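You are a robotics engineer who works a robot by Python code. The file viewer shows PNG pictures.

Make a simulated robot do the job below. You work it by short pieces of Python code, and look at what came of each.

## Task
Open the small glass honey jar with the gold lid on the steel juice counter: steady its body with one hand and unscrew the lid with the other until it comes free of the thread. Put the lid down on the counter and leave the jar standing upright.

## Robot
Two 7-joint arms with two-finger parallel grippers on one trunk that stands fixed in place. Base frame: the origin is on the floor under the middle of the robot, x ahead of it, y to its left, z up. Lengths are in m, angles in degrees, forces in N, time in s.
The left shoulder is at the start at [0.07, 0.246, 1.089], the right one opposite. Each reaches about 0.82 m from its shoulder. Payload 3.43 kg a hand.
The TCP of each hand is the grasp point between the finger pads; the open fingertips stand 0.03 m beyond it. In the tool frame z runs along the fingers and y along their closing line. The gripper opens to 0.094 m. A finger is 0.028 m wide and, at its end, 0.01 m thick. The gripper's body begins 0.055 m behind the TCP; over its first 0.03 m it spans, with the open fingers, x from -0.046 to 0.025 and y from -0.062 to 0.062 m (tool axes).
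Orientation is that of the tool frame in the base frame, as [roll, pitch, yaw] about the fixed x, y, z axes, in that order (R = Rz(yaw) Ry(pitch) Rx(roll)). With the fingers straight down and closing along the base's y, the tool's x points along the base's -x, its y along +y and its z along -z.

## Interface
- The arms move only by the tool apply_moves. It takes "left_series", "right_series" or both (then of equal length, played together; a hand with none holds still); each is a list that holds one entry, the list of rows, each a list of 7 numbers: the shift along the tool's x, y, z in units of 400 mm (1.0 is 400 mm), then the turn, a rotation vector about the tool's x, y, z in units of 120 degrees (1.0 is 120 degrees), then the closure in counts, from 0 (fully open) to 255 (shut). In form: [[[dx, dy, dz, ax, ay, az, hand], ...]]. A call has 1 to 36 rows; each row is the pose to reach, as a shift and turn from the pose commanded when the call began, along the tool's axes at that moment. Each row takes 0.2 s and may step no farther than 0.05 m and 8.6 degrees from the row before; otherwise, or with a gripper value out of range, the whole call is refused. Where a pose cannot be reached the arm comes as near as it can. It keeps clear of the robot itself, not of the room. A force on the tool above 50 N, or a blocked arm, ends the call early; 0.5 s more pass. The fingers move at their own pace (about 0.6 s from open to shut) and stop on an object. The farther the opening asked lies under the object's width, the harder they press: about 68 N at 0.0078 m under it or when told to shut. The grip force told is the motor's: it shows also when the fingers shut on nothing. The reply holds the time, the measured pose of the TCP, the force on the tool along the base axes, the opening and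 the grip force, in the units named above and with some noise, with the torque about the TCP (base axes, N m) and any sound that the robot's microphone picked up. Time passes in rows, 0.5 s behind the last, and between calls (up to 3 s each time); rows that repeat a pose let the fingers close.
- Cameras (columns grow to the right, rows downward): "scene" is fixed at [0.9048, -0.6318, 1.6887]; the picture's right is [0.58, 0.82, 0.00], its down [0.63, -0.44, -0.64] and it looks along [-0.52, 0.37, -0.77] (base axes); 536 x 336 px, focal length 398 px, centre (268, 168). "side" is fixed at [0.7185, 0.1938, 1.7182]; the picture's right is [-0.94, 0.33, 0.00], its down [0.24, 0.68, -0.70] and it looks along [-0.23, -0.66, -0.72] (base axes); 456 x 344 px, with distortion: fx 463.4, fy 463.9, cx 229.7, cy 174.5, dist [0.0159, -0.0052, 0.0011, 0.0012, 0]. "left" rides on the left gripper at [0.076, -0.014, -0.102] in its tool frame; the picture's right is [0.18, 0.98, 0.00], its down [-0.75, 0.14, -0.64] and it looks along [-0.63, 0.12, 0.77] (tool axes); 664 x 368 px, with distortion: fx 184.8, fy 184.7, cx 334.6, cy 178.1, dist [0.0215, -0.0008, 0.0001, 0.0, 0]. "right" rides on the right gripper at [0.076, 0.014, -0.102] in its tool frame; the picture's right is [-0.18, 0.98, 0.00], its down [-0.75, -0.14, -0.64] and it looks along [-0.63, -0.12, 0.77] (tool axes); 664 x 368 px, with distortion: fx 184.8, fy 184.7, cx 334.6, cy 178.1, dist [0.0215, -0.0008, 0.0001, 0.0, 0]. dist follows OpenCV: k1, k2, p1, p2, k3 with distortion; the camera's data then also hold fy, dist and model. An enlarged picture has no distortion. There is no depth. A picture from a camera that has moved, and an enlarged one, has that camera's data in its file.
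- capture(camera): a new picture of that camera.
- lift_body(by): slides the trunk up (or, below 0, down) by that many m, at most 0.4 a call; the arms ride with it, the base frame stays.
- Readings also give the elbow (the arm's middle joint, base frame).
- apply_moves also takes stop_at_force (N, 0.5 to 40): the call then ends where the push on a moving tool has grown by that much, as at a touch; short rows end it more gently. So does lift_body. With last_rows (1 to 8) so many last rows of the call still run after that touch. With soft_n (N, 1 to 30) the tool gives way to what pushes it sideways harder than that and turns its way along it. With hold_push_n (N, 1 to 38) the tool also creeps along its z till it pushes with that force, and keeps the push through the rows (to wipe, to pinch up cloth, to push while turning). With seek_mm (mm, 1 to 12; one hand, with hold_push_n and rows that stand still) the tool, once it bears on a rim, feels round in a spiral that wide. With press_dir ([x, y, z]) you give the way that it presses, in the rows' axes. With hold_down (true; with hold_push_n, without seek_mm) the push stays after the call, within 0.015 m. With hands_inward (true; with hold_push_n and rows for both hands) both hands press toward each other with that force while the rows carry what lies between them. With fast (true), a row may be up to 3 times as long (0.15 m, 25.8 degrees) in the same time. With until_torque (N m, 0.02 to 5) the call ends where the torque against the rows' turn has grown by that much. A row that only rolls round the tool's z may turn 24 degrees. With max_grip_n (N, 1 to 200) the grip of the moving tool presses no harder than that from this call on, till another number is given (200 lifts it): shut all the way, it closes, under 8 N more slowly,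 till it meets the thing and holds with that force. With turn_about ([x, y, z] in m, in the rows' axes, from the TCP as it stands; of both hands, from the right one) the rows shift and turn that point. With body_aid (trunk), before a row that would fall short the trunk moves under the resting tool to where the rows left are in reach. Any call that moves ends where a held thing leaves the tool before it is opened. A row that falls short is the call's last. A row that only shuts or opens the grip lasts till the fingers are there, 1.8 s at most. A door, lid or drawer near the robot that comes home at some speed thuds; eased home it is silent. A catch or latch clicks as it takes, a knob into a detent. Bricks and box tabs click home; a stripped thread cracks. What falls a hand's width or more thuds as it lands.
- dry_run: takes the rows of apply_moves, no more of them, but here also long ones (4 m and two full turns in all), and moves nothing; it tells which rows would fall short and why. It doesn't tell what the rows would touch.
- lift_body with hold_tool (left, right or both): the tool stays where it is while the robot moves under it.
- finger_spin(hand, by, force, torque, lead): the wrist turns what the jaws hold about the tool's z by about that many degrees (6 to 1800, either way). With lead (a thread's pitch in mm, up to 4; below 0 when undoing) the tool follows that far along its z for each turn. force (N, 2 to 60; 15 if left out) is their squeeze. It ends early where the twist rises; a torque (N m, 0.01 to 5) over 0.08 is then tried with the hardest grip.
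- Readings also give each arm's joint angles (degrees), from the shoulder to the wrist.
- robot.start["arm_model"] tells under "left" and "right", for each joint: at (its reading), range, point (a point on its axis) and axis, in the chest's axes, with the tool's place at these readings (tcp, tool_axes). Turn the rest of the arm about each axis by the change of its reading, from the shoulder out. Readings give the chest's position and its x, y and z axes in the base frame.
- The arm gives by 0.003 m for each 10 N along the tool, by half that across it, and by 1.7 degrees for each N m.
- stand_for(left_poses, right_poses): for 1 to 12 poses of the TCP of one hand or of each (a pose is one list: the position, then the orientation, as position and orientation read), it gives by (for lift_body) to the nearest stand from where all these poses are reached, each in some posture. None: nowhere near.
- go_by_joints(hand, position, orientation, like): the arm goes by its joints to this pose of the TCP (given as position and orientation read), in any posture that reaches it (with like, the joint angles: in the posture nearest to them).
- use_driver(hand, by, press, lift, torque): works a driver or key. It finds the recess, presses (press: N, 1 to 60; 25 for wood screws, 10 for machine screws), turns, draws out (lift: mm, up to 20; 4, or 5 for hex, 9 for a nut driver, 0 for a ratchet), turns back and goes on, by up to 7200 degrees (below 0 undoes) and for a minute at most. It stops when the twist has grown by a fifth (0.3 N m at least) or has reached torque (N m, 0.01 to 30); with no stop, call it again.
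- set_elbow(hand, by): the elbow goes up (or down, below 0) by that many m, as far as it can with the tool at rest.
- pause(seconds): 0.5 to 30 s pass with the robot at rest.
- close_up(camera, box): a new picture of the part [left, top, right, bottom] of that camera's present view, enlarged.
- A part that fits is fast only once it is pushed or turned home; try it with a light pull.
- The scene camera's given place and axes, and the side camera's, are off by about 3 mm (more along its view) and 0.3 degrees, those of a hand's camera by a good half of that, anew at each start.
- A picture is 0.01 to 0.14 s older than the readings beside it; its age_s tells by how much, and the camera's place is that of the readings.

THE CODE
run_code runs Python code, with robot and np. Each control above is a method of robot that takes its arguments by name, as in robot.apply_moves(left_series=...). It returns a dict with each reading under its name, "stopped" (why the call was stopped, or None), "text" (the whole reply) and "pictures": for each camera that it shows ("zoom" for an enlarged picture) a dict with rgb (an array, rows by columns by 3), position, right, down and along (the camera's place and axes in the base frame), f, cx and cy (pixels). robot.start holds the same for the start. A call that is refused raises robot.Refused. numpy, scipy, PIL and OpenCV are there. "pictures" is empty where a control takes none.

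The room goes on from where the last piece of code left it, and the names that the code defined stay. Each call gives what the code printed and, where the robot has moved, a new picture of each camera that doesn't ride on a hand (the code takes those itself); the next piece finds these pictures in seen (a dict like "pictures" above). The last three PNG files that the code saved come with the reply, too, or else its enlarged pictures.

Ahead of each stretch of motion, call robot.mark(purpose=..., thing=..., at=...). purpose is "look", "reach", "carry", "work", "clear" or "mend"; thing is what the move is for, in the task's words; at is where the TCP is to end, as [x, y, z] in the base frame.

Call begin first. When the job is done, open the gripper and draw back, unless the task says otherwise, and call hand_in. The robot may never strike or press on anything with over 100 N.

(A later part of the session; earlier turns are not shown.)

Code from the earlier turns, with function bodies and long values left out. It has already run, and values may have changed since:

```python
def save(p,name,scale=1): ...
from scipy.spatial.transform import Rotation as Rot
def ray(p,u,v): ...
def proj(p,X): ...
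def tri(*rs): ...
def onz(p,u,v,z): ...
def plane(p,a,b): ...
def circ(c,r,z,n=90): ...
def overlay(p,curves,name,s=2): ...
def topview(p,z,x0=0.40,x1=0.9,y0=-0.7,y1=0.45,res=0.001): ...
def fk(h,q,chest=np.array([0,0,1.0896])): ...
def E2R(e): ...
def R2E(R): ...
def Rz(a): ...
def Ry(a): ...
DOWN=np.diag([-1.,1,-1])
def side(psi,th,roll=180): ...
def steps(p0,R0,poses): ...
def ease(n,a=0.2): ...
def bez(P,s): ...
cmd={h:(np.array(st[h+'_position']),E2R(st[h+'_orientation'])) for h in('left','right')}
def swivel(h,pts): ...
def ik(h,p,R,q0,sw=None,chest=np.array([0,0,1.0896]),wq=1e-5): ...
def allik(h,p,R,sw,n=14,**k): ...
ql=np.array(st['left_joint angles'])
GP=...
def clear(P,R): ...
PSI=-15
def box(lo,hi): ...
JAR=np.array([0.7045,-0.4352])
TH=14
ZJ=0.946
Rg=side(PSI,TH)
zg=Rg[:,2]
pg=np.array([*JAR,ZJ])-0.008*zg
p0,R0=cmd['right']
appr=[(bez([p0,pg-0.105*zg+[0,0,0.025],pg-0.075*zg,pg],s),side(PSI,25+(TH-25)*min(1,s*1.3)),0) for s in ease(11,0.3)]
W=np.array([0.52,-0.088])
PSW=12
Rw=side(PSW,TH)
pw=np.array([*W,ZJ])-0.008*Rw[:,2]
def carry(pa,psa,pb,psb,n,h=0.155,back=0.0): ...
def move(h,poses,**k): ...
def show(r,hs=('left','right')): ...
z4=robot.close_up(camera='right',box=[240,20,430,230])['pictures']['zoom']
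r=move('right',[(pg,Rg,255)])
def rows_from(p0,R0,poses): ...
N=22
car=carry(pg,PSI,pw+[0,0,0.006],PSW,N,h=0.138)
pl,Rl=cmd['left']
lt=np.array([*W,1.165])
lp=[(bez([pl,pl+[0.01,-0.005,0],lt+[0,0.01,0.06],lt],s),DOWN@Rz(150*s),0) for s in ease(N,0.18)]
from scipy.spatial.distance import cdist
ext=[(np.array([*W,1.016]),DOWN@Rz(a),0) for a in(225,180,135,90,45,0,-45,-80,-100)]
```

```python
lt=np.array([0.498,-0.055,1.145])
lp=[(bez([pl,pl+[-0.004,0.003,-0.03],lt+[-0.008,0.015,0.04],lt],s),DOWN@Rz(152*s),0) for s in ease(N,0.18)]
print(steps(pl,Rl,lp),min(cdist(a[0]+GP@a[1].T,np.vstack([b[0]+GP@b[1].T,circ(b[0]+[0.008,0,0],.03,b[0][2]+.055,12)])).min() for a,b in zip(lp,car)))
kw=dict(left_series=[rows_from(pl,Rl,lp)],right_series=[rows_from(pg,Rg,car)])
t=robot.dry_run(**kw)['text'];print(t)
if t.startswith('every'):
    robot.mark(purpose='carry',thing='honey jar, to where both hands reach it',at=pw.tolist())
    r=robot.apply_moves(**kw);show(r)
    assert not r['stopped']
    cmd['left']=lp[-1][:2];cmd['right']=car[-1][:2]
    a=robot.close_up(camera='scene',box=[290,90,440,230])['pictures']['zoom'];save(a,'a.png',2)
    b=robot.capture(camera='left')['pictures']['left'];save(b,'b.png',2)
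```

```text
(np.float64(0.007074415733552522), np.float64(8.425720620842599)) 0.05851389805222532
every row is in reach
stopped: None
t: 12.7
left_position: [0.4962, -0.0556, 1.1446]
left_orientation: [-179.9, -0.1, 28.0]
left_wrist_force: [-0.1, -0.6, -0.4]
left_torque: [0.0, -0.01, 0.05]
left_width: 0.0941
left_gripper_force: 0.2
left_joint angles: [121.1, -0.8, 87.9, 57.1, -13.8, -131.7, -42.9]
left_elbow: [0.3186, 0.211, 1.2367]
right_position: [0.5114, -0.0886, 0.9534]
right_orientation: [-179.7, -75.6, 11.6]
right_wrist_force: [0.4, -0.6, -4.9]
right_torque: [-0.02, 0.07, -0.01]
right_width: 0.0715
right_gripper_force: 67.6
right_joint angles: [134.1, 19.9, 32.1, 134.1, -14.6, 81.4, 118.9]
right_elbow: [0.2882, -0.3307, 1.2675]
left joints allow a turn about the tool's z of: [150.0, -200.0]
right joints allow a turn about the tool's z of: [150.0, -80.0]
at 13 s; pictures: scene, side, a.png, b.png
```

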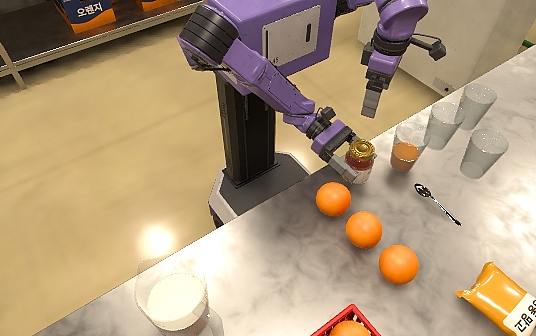

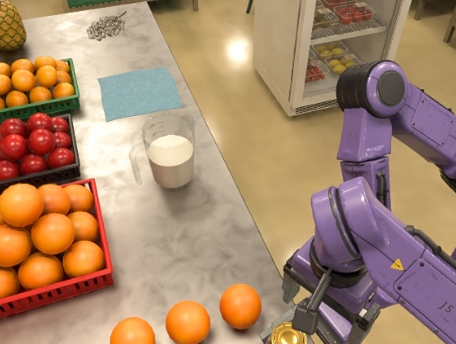

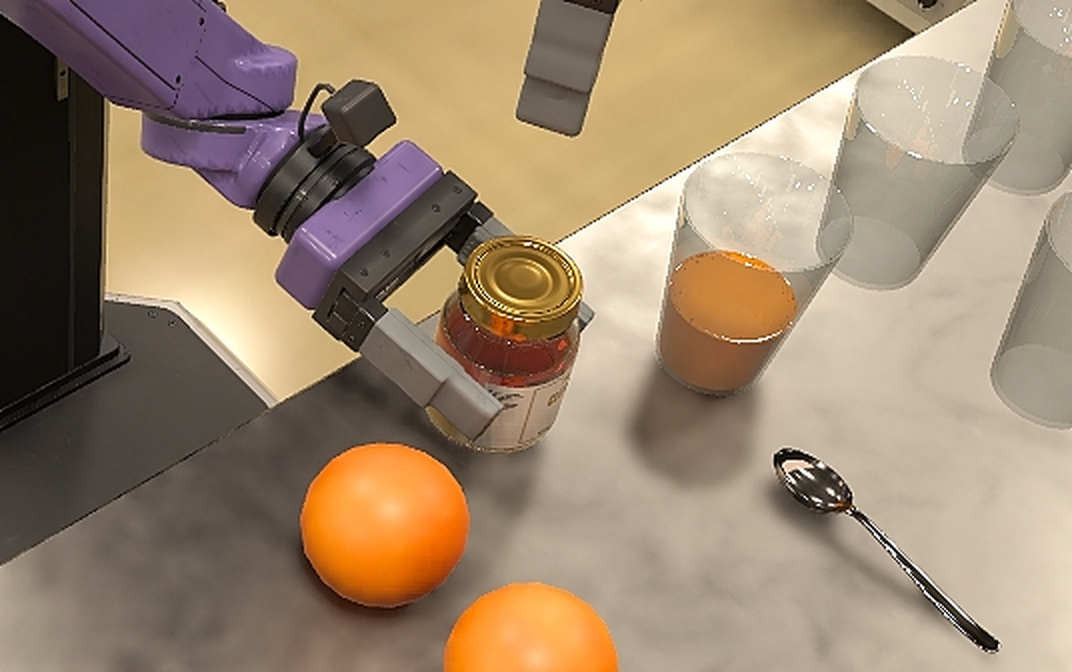

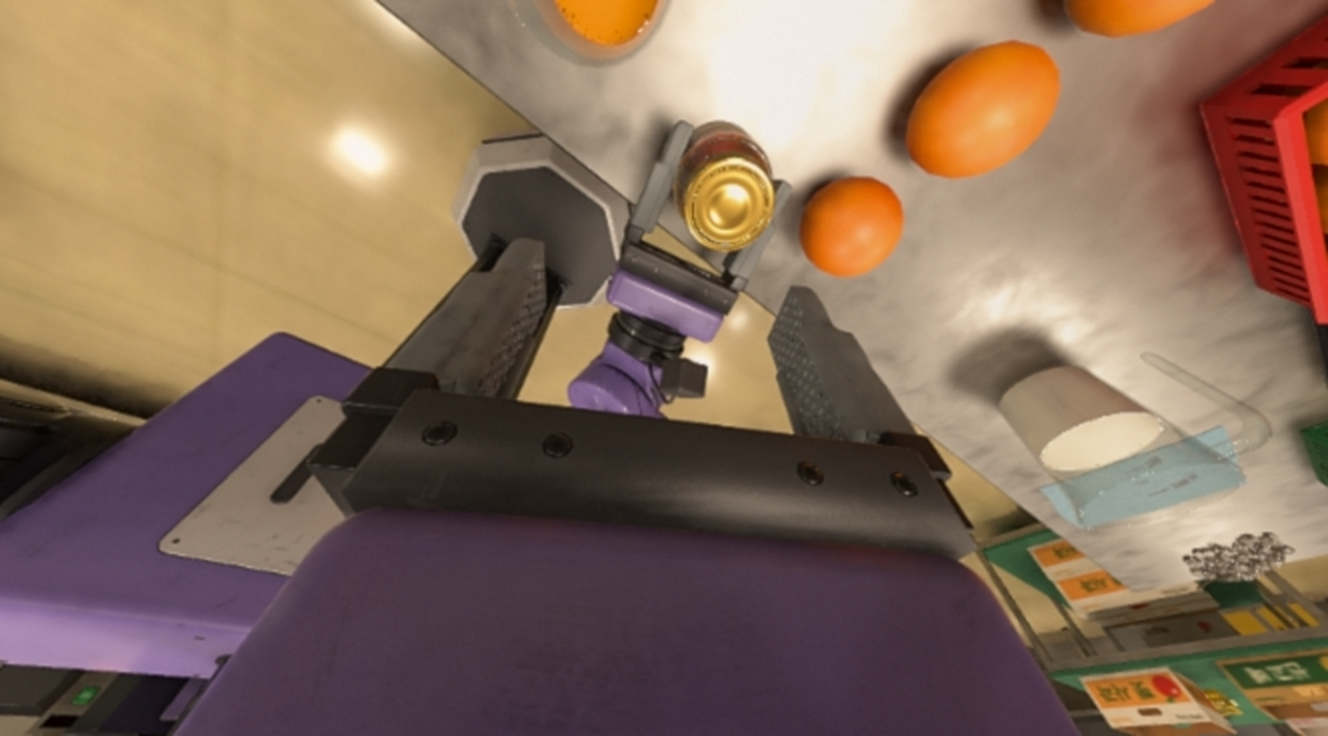

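```python
r=move('right',[(pw+[0,0,d],Rw,255) for d in(0.003,0.001,-0.0005)]);show(r,['right'])
pm=np.array(r['right_position']);Rm=E2R(r['right_orientation'])
Rg_m=E2R([-179.0,-75.9,-15.95]);pg_m=np.array([0.6982,-0.4339,0.9472])
lid_t=Rg_m.T@(np.array([*JAR,1.0])-pg_m);print('lid in tool',lid_t,'->',pm+Rm@lid_t,'axis',Rm@Rg_m.T@[0,0,1])
L=pm+Rm@lid_t
zl=robot.close_up(camera='left',box=[325,55,405,135])['pictures']['zoom']
zr=robot.close_up(camera='right',box=[240,20,430,230])['pictures']['zoom']
zc=robot.close_up(camera='scene',box=[325,125,395,190])['pictures']['zoom']
for i,z in enumerate((zl,zr,zc)): overlay(z,[circ(L,.0287,L[2]),circ(L,.029,L[2]-.013)],f'o{i}.png')
```

```text
stopped: None
t: 13.8
right_position: [0.5126, -0.09, 0.9489]
right_orientation: [-179.7, -75.6, 11.5]
right_wrist_force: [0.4, -0.4, -4.6]
right_torque: [-0.04, 0.04, -0.01]
right_width: 0.0715
right_gripper_force: 68.2
right_joint angles: [133.2, 19.4, 31.8, 133.8, -15.7, 82.2, 119.1]
right_elbow: [0.2914, -0.3287, 1.2629]
right joints allow a turn about the tool's z of: [150.0, -80.0]
lid in tool [ 0.0528 -0.0006 -0.0066] -> [ 0.5191 -0.0881  1.0017] axis [0.0046 0.004  1.    ]
at 14 s; pictures: scene, side, o0.png, o1.png, o2.png
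```

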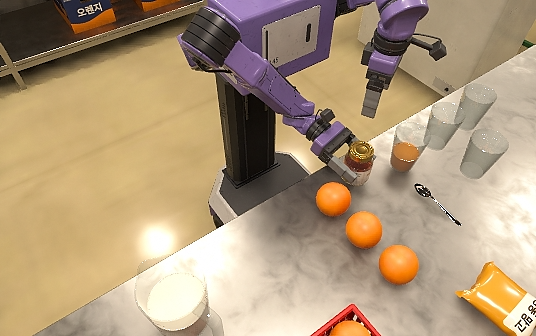

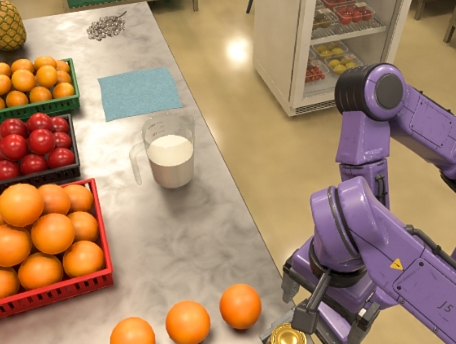

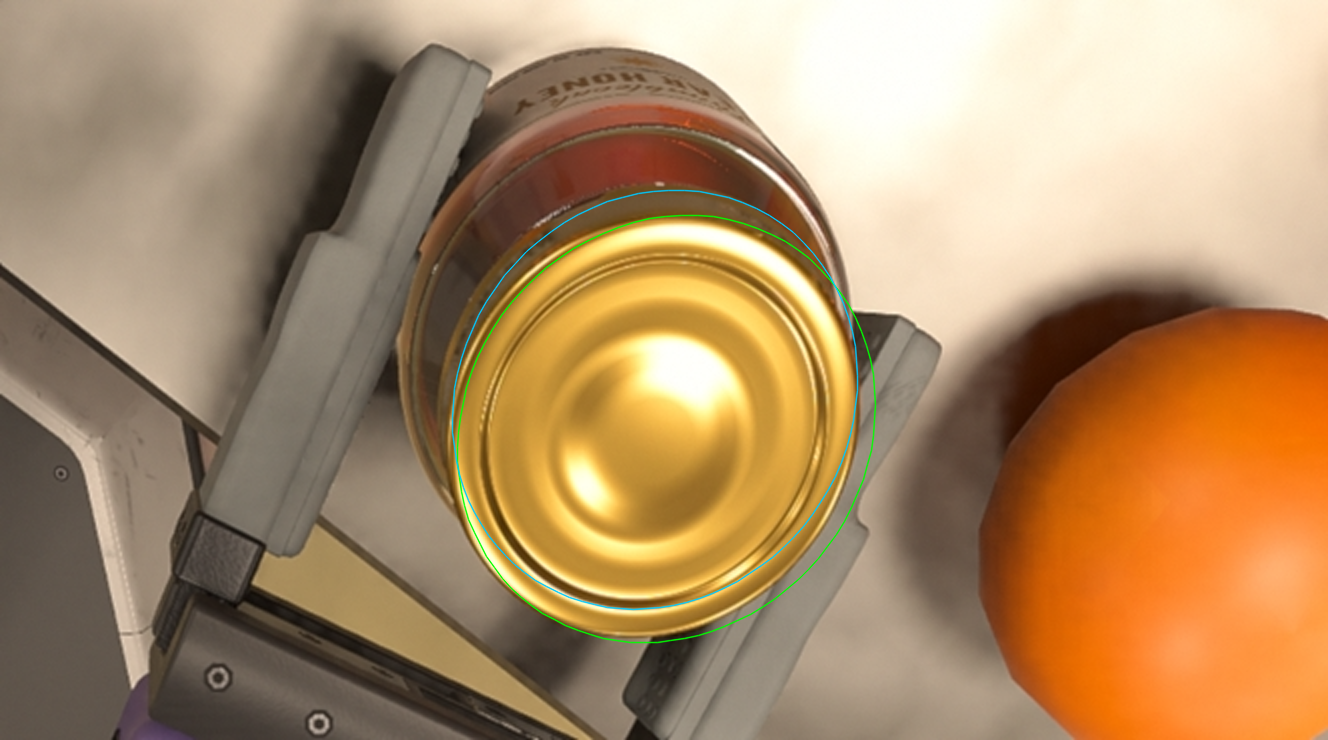

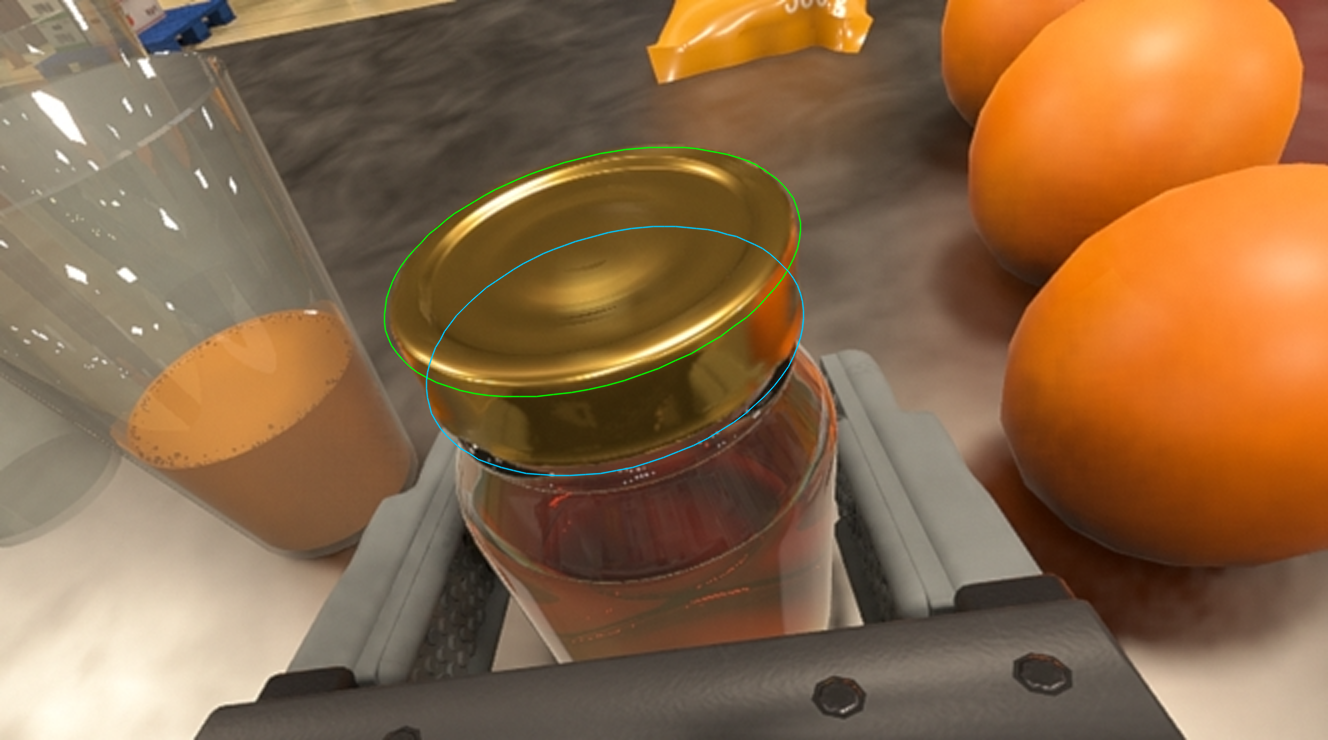

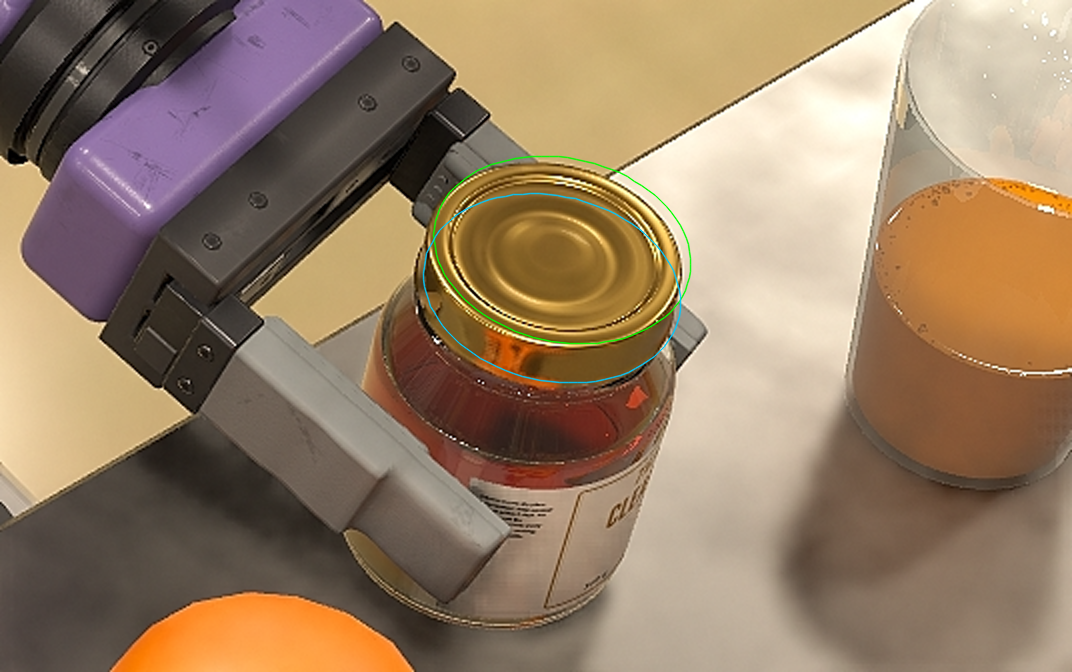

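```python
LC=np.array([0.5195,-0.0873,1.016]);A0=250
pl,Rl=cmd['left'];pr,Rr=cmd['right']
ss=ease(15,0.2)
lp=[(bez([pl,LC+[-0.002,0.003,0.09],LC+[0,0,0.05],LC],s),DOWN@Rz(152+(A0-152)*s),45) for s in ss]
rp=[(pr+[0,0,-0.0028*min(1,(i+1)/3)],Rr,255) for i in range(len(ss))]
print(steps(pl,Rl,lp))
kw=dict(left_series=[rows_from(pl,Rl,lp)],right_series=[rows_from(pr,Rr,rp)])
t=robot.dry_run(**kw)['text'];print(t)
ext=[(LC,DOWN@Rz(a),100) for a in range(A0-20,-100,-20)]
print([a for a in range(A0-20,-100,-20)],robot.dry_run(left_series=[rows_from(pl,Rl,lp+ext)],right_series=[rows_from(pr,Rr,rp+[rp[-1]]*len(ext))])['text'])
if t.startswith('every'):
    robot.mark(purpose='reach',thing='gold lid',at=LC.tolist())
    r=robot.apply_moves(**kw);show(r)
    assert not r['stopped']
    cmd['left']=lp[-1][:2];cmd['right']=rp[-1][:2]
    zl=robot.close_up(camera='left',box=[240,80,430,200])['pictures']['zoom']
    zr=robot.close_up(camera='right',box=[240,20,430,230])['pictures']['zoom']
    zc=robot.close_up(camera='scene',box=[315,90,405,190])['pictures']['zoom']
    for i,z in enumerate((zl,zr,zc)): overlay(z,[circ(LC,.0283,0.9995),circ(LC,.0285,0.9865)],f'o{i}.png')
```

```text
(np.float64(0.011767074274589394), np.float64(8.166666666666703))
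every row is in reach
[230, 210, 190, 170, 150, 130, 110, 90, 70, 50, 30, 10, -10, -30, -50, -70, -90] every row is in reach
stopped: None
t: 17.9
left_position: [0.5197, -0.086, 1.016]
left_orientation: [179.9, 0.2, -69.9]
left_wrist_force: [0.3, -0.1, -0.1]
left_torque: [0.03, 0.0, -0.01]
left_width: 0.0769
left_gripper_force: 0.0
left_joint angles: [91.7, -6.3, 110.1, 59.0, -46.2, -138.5, -132.9]
left_elbow: [0.3522, 0.1864, 1.1078]
right_position: [0.511, -0.0898, 0.9482]
right_orientation: [-179.4, -76.2, 11.1]
right_wrist_force: [1.6, 1.9, 4.3]
right_torque: [0.16, 0.15, -0.01]
right_width: 0.0715
right_gripper_force: 67.9
right_joint angles: [132.9, 19.2, 31.7, 133.7, -16.5, 83.0, 119.2]
right_elbow: [0.2916, -0.3268, 1.2593]
left joints allow a turn about the tool's z of: [50.0, -320.0]
right joints allow a turn about the tool's z of: [150.0, -80.0]
at 18 s; pictures: scene, side, o0.png, o1.png, o2.png
```

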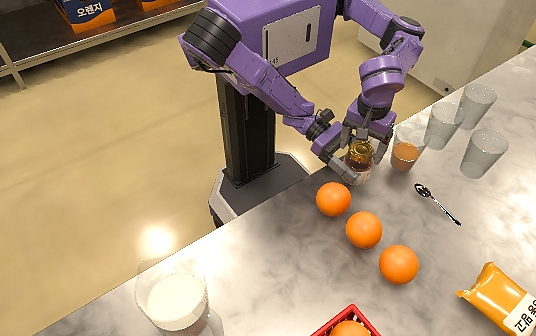

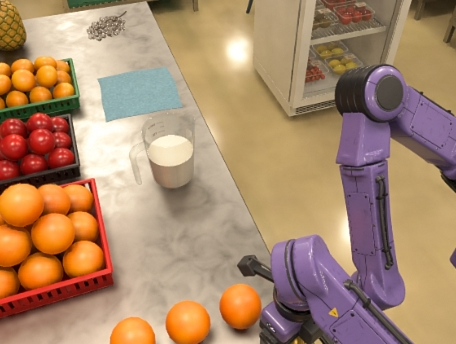

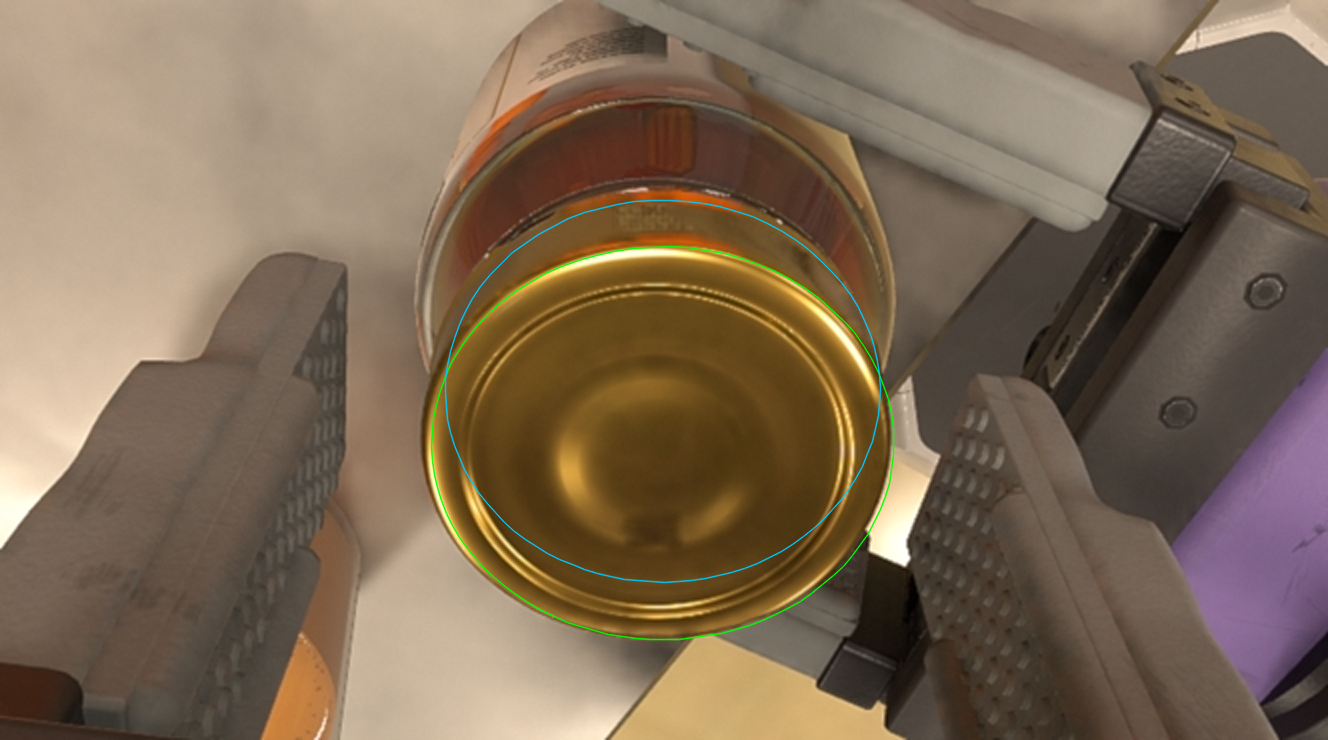

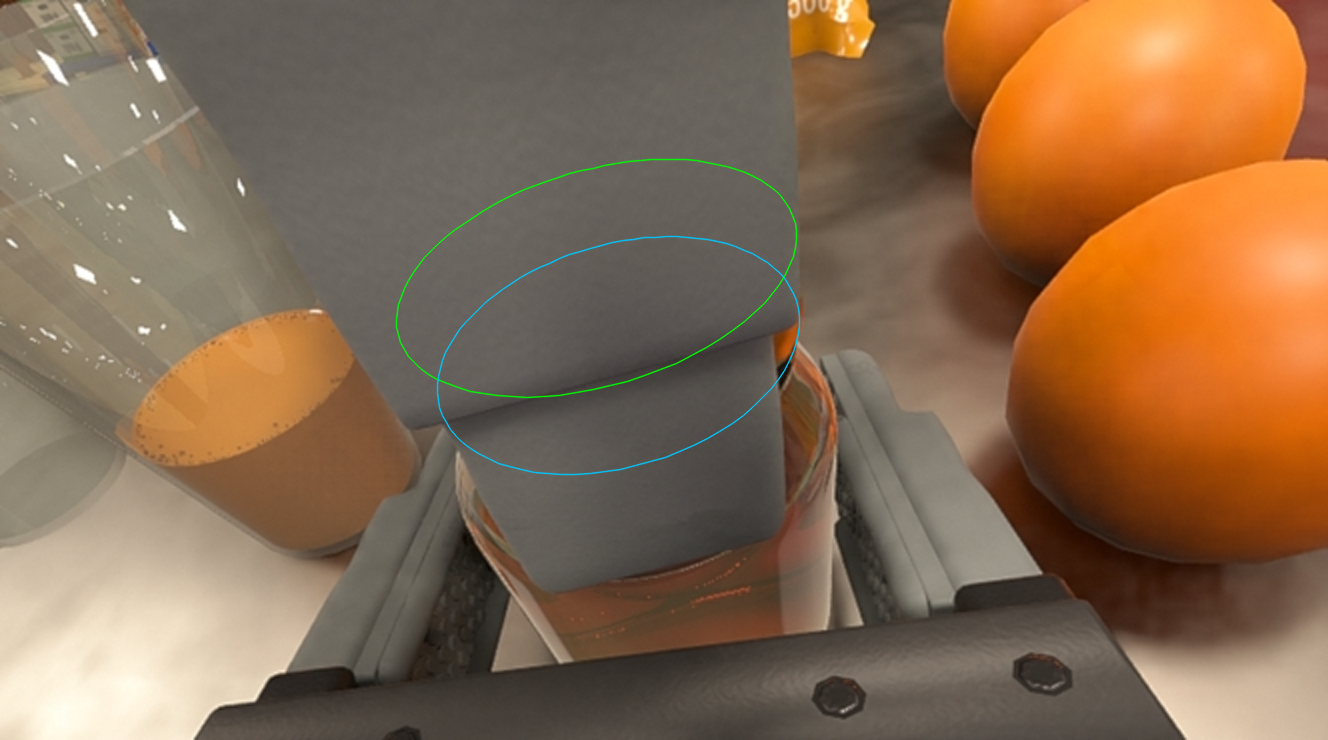

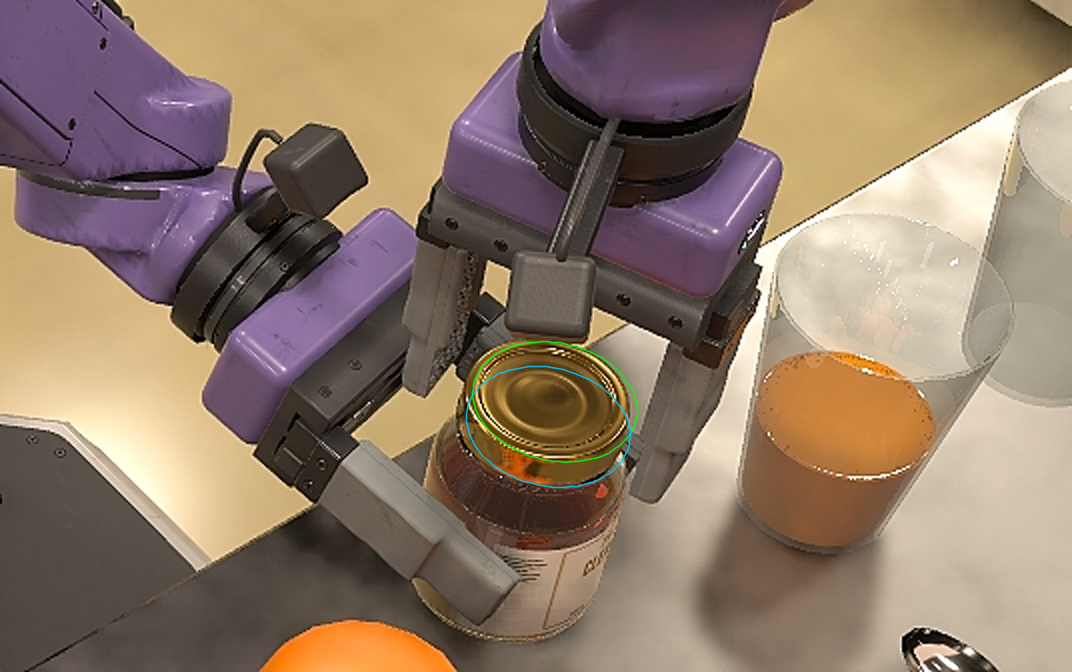

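```python
robot.mark(purpose='work',thing='gold lid: unscrew while the right hand steadies the jar',at=(LC+[0,0,0.003]).tolist())
r=move('left',[(LC,DOWN@Rz(A0),255)]);show(r)
if 0.052<r['left_width']<0.06:
    an=[3,7,13,21,32,46,62,80,96,110]
    r=move('left',[(LC+[0,0,0.0035*a/360],DOWN@Rz(A0-a),255) for a in an]);show(r)
    zl=robot.close_up(camera='left',box=[240,80,430,200])['pictures']['zoom']
    zr=robot.close_up(camera='right',box=[240,20,430,230])['pictures']['zoom']
    zc=robot.close_up(camera='scene',box=[315,90,405,190])['pictures']['zoom']
    for i,z in enumerate((zl,zr,zc)): save(z,f'o{i}.png',2)
```

```text
stopped: None
t: 19.4
left_position: [0.52, -0.0873, 1.017]
left_orientation: [179.9, 0.1, -69.9]
left_wrist_force: [0.1, -0.5, -0.4]
left_mean force: [-0.08, -0.06, 0.01]
left_torque: [0.06, -0.04, -0.01]
left_width: 0.0581
left_gripper_force: 67.7
left_joint angles: [91.7, -6.1, 110.0, 59.3, -46.3, -138.3, -132.9]
left_elbow: [0.3549, 0.1895, 1.1063]
right_position: [0.5112, -0.0898, 0.9481]
right_orientation: [-179.2, -76.3, 11.0]
right_wrist_force: [0.9, -0.2, 6.7]
right_mean force: [0.76, -0.06, 6.22]
right_torque: [0.1, 0.04, -0.02]
right_width: 0.0715
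right_gripper_force: 67.4
right_joint angles: [132.7, 19.0, 31.7, 133.6, -16.6, 83.3, 119.2]
right_elbow: [0.2929, -0.3273, 1.2618]
left joints allow a turn about the tool's z of: [50.0, -320.0]
stopped: None
t: 21.9
left_position: [0.5188, -0.0868, 1.0176]
left_orientation: [-179.9, 0.2, 40.2]
left_wrist_force: [-1.7, 2.2, 0.6]
left_torque: [0.03, 0.0, -0.06]
left_width: 0.0581
left_gripper_force: 67.8
left_joint angles: [107.1, -3.8, 86.3, 59.2, -33.9, -116.2, -37.8]
left_elbow: [0.3458, 0.1972, 1.1714]
right_position: [0.5105, -0.0899, 0.948]
right_orientation: [-178.9, -76.3, 10.7]
right_wrist_force: [-0.6, -1.5, 5.8]
right_torque: [0.15, 0.02, 0.03]
right_width: 0.0715
right_gripper_force: 68.2
right_joint angles: [132.7, 19.1, 31.6, 133.7, -16.9, 83.3, 119.4]
right_elbow: [0.2891, -0.3276, 1.2609]
left joints allow a turn about the tool's z of: [160.0, -210.0]
at 22 s; pictures: scene, side, o0.png, o1.png, o2.png
```

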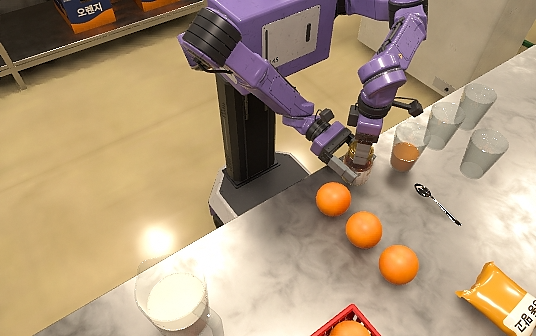

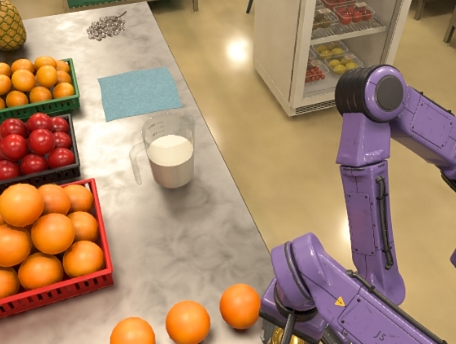

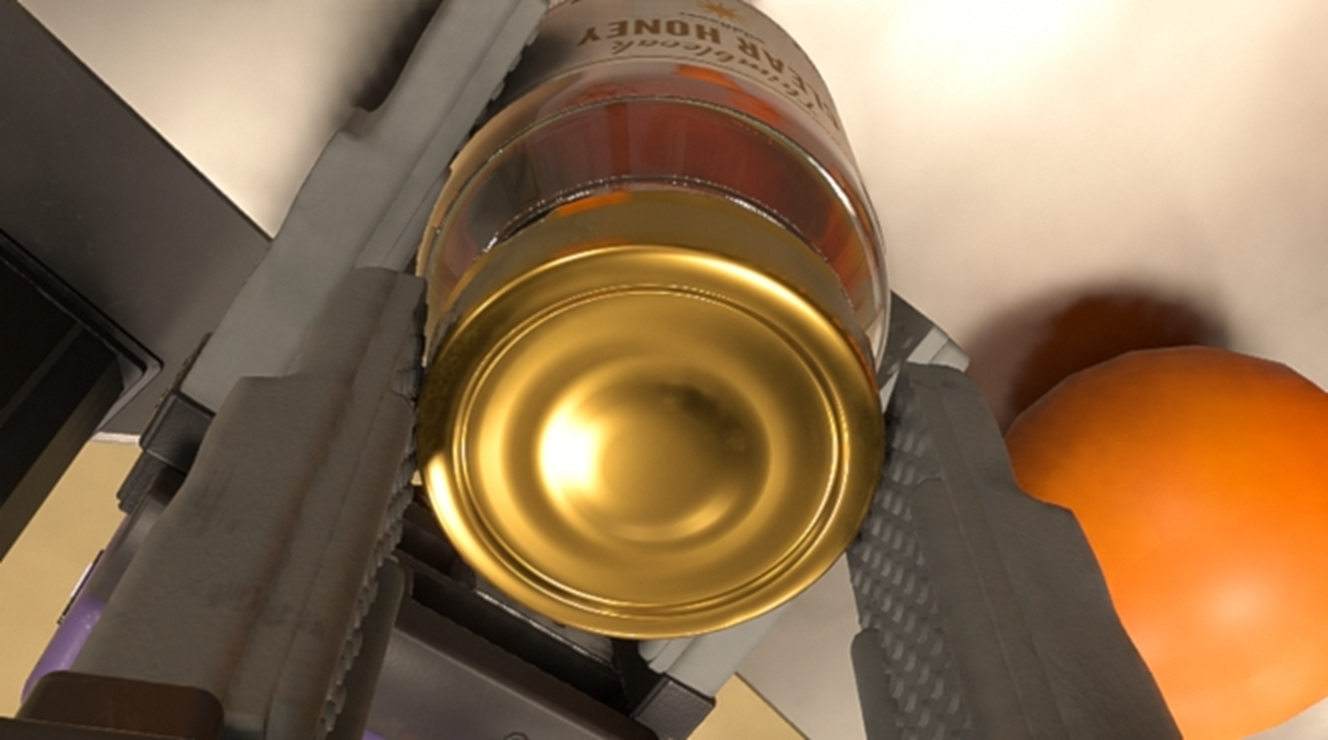

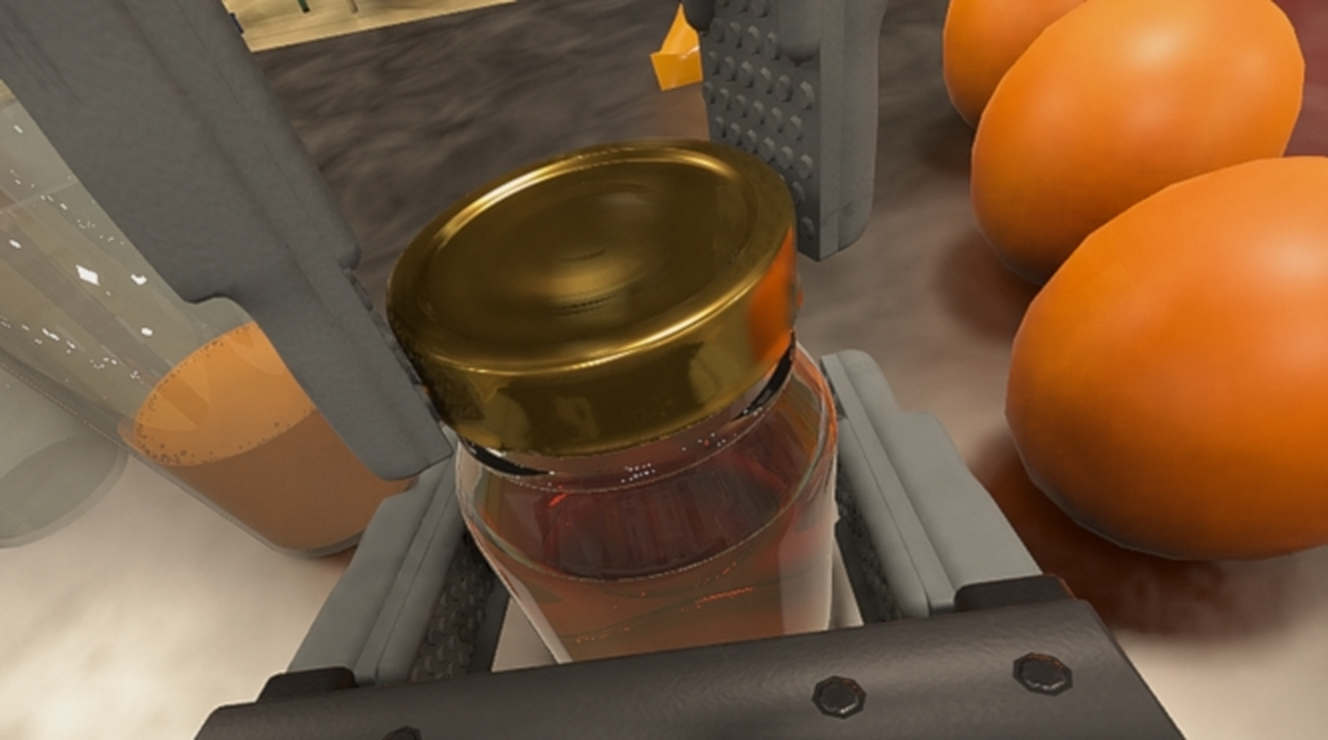

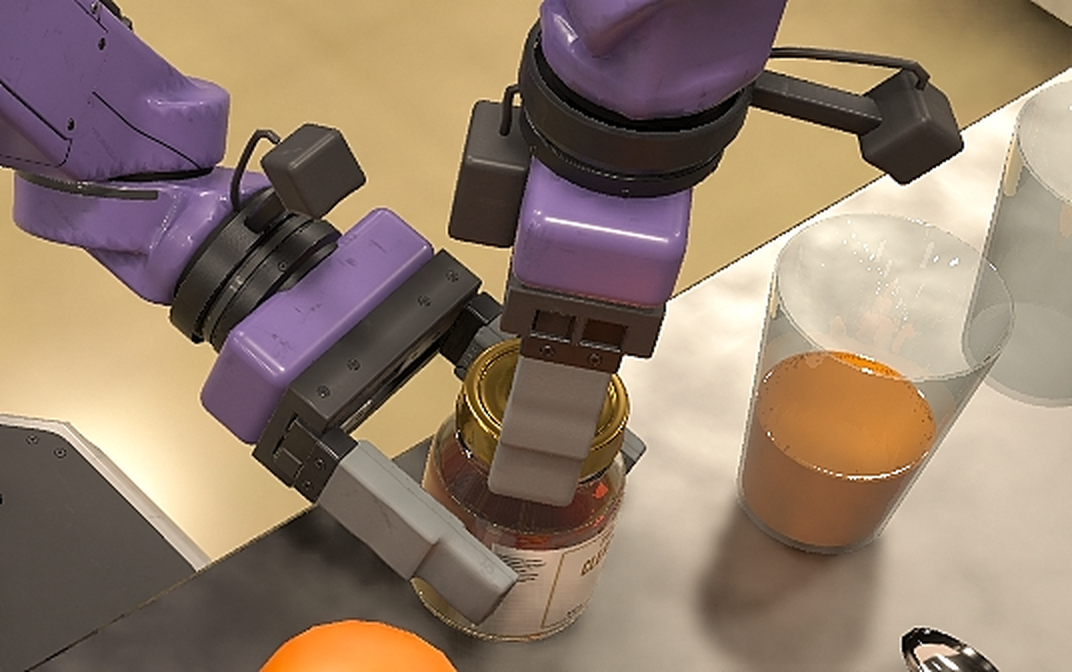

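```python
ss=ease(12,0.2)
ps=[(LC+[0,0,0.0042*(110+205*s)/360+0.0016*s],DOWN@Rz(A0-110-205*s),255) for s in ss]
print(steps(*cmd['left'],ps))
t=robot.dry_run(left_series=[rows_from(*cmd['left'],ps)])['text'];print(t)
if t.startswith('every'):
    r=move('left',ps);show(r)
    zl=robot.close_up(camera='left',box=[240,80,430,200])['pictures']['zoom']
    zr=robot.close_up(camera='right',box=[240,20,430,230])['pictures']['zoom']
    zc=robot.close_up(camera='scene',box=[315,90,405,190])['pictures']['zoom']
    for i,z in enumerate((zl,zr,zc)): save(z,f'o{i}.png',2)
    print(cmd['left'][0])
```

```text
(np.float64(0.00041579861111129546), np.float64(21.354166666666686))
every row is in reach
stopped: None
t: 24.7
left_position: [0.5187, -0.0872, 1.022]
left_orientation: [179.9, 0.1, -114.8]
left_wrist_force: [0.5, -1.1, -0.1]
left_torque: [-0.02, -0.04, -0.01]
left_width: 0.0581
left_gripper_force: 68.5
left_joint angles: [132.9, -15.9, 43.9, 58.7, 5.0, -92.4, 139.7]
left_elbow: [0.2845, 0.1497, 1.2576]
right_position: [0.5108, -0.09, 0.948]
right_orientation: [-178.9, -76.4, 10.8]
right_wrist_force: [0.5, -0.3, 5.9]
right_torque: [0.14, 0.02, -0.01]
right_width: 0.0715
right_gripper_force: 67.9
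right_joint angles: [132.8, 19.1, 31.7, 133.7, -16.7, 83.4, 119.3]
right_elbow: [0.2909, -0.3274, 1.2589]
left joints allow a turn about the tool's z of: [360.0, -10.0]
[ 0.5195 -0.0873  1.0213]
at 25 s; pictures: scene, side, o0.png, o1.png, o2.png
```

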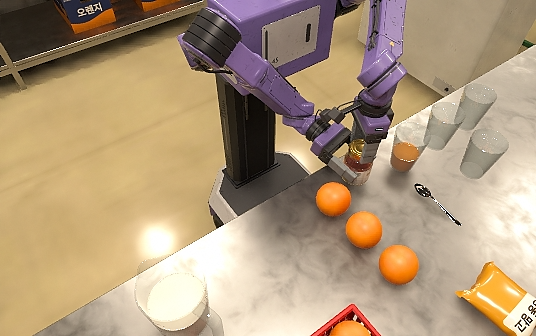

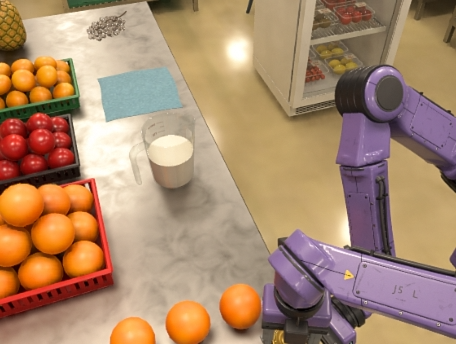

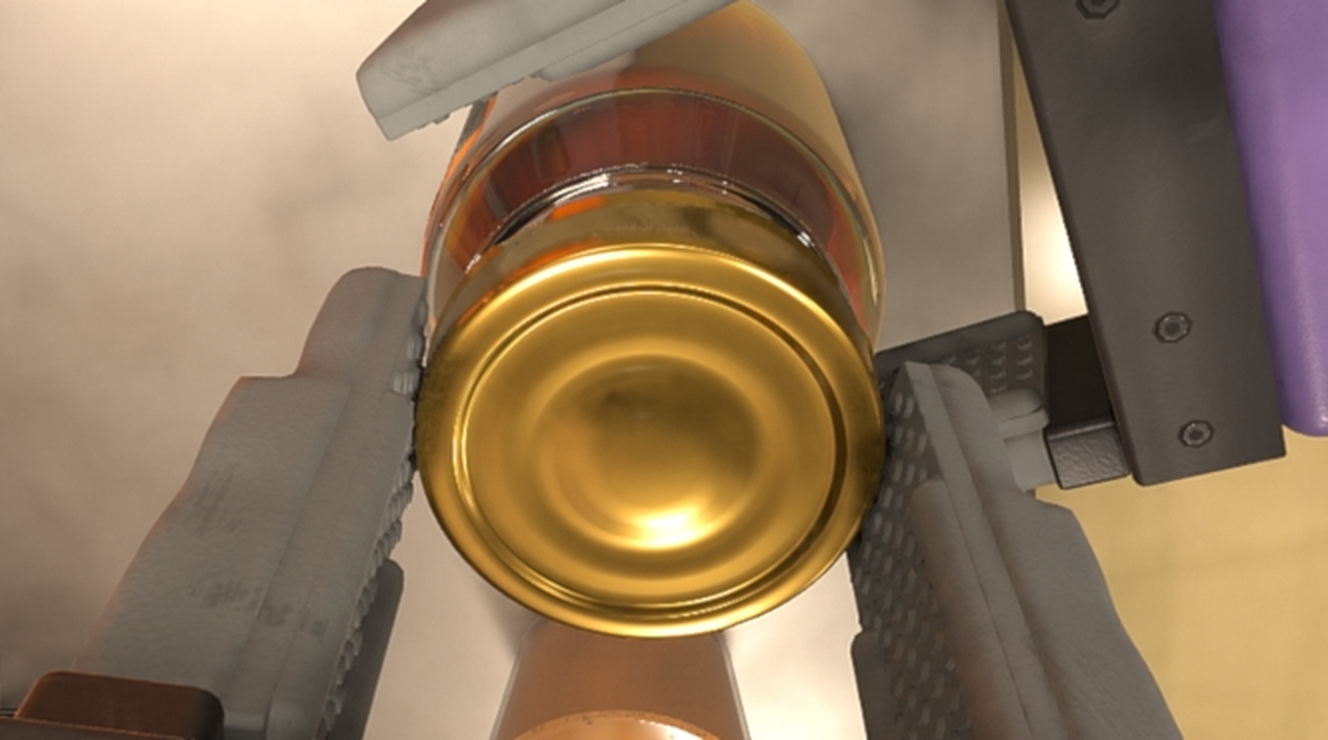

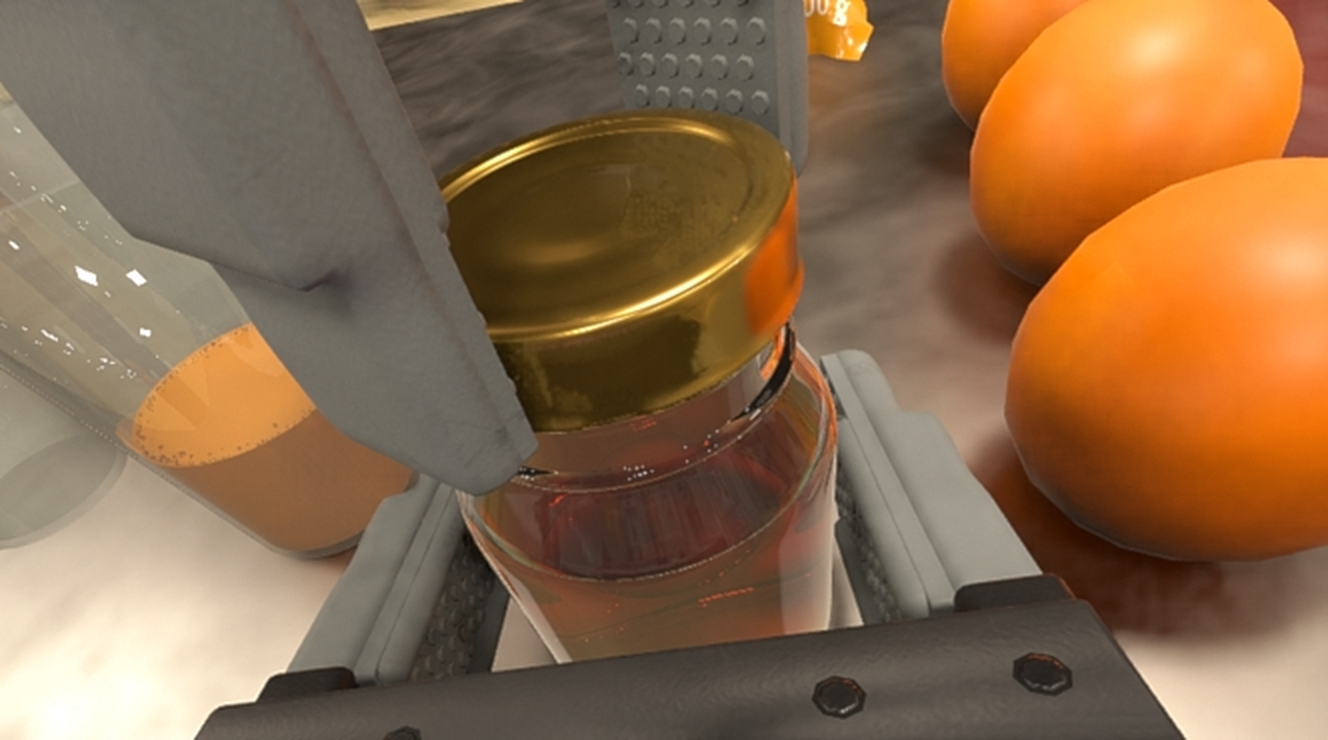

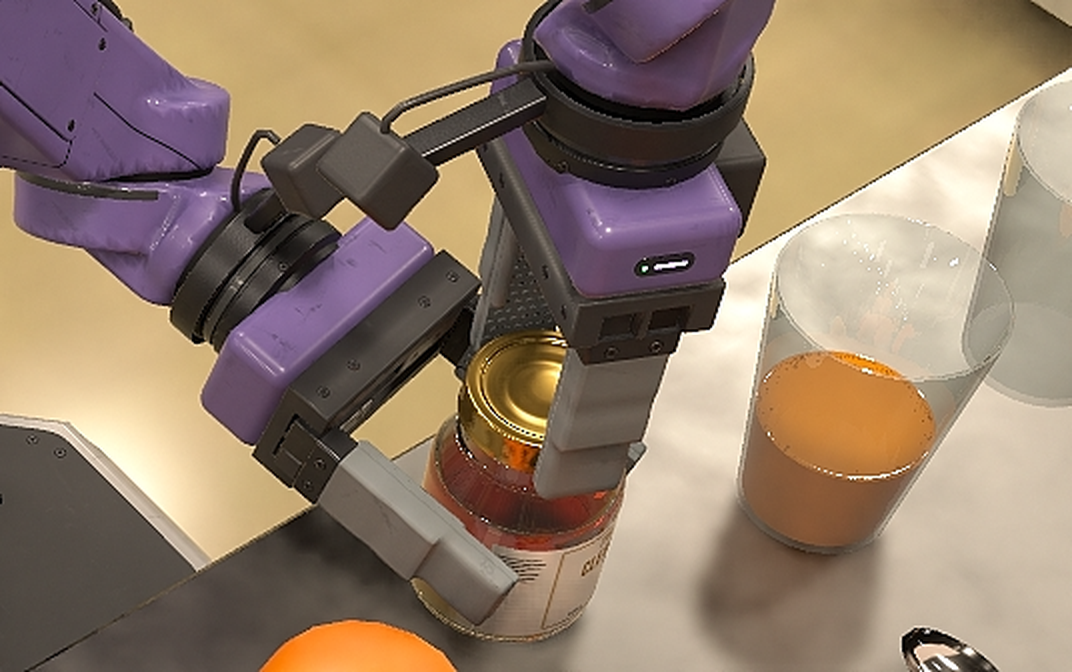

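```python
p0,R0=cmd['left']
robot.mark(purpose='work',thing='gold lid: lift it off the thread',at=(p0+[0,0,0.022]).tolist())
r=move('left',[(p0+[0,0,d],R0,255) for d in(0.002,0.0045,0.008,0.0125,0.0175,0.022)],stop_at_force=7);show(r)
zr=robot.close_up(camera='right',box=[240,0,430,230])['pictures']['zoom']
zc=robot.close_up(camera='scene',box=[315,90,405,190])['pictures']['zoom']
for i,z in enumerate((zr,zc)): save(z,f'o{i}.png',2)
```

```text
stopped: None
t: 26.4
left_position: [0.5195, -0.0872, 1.0444]
left_orientation: [179.8, 0.1, -114.8]
left_wrist_force: [0.5, 0.4, 0.8]
left_torque: [0.02, 0.02, 0.0]
left_width: 0.0581
left_gripper_force: 68.0
left_joint angles: [133.9, -16.1, 44.5, 56.1, 7.4, -96.5, 140.7]
left_elbow: [0.2843, 0.1443, 1.2612]
right_position: [0.5108, -0.09, 0.948]
right_orientation: [-178.9, -76.4, 10.8]
right_wrist_force: [-0.4, -0.6, 5.4]
right_torque: [0.11, 0.03, -0.01]
right_width: 0.0715
right_gripper_force: 67.4
right_joint angles: [132.8, 19.1, 31.7, 133.7, -16.7, 83.4, 119.3]
right_elbow: [0.2909, -0.3274, 1.2589]
left joints allow a turn about the tool's z of: [360.0, 0.0]
at 26 s; pictures: scene, side, o0.png, o1.png
```

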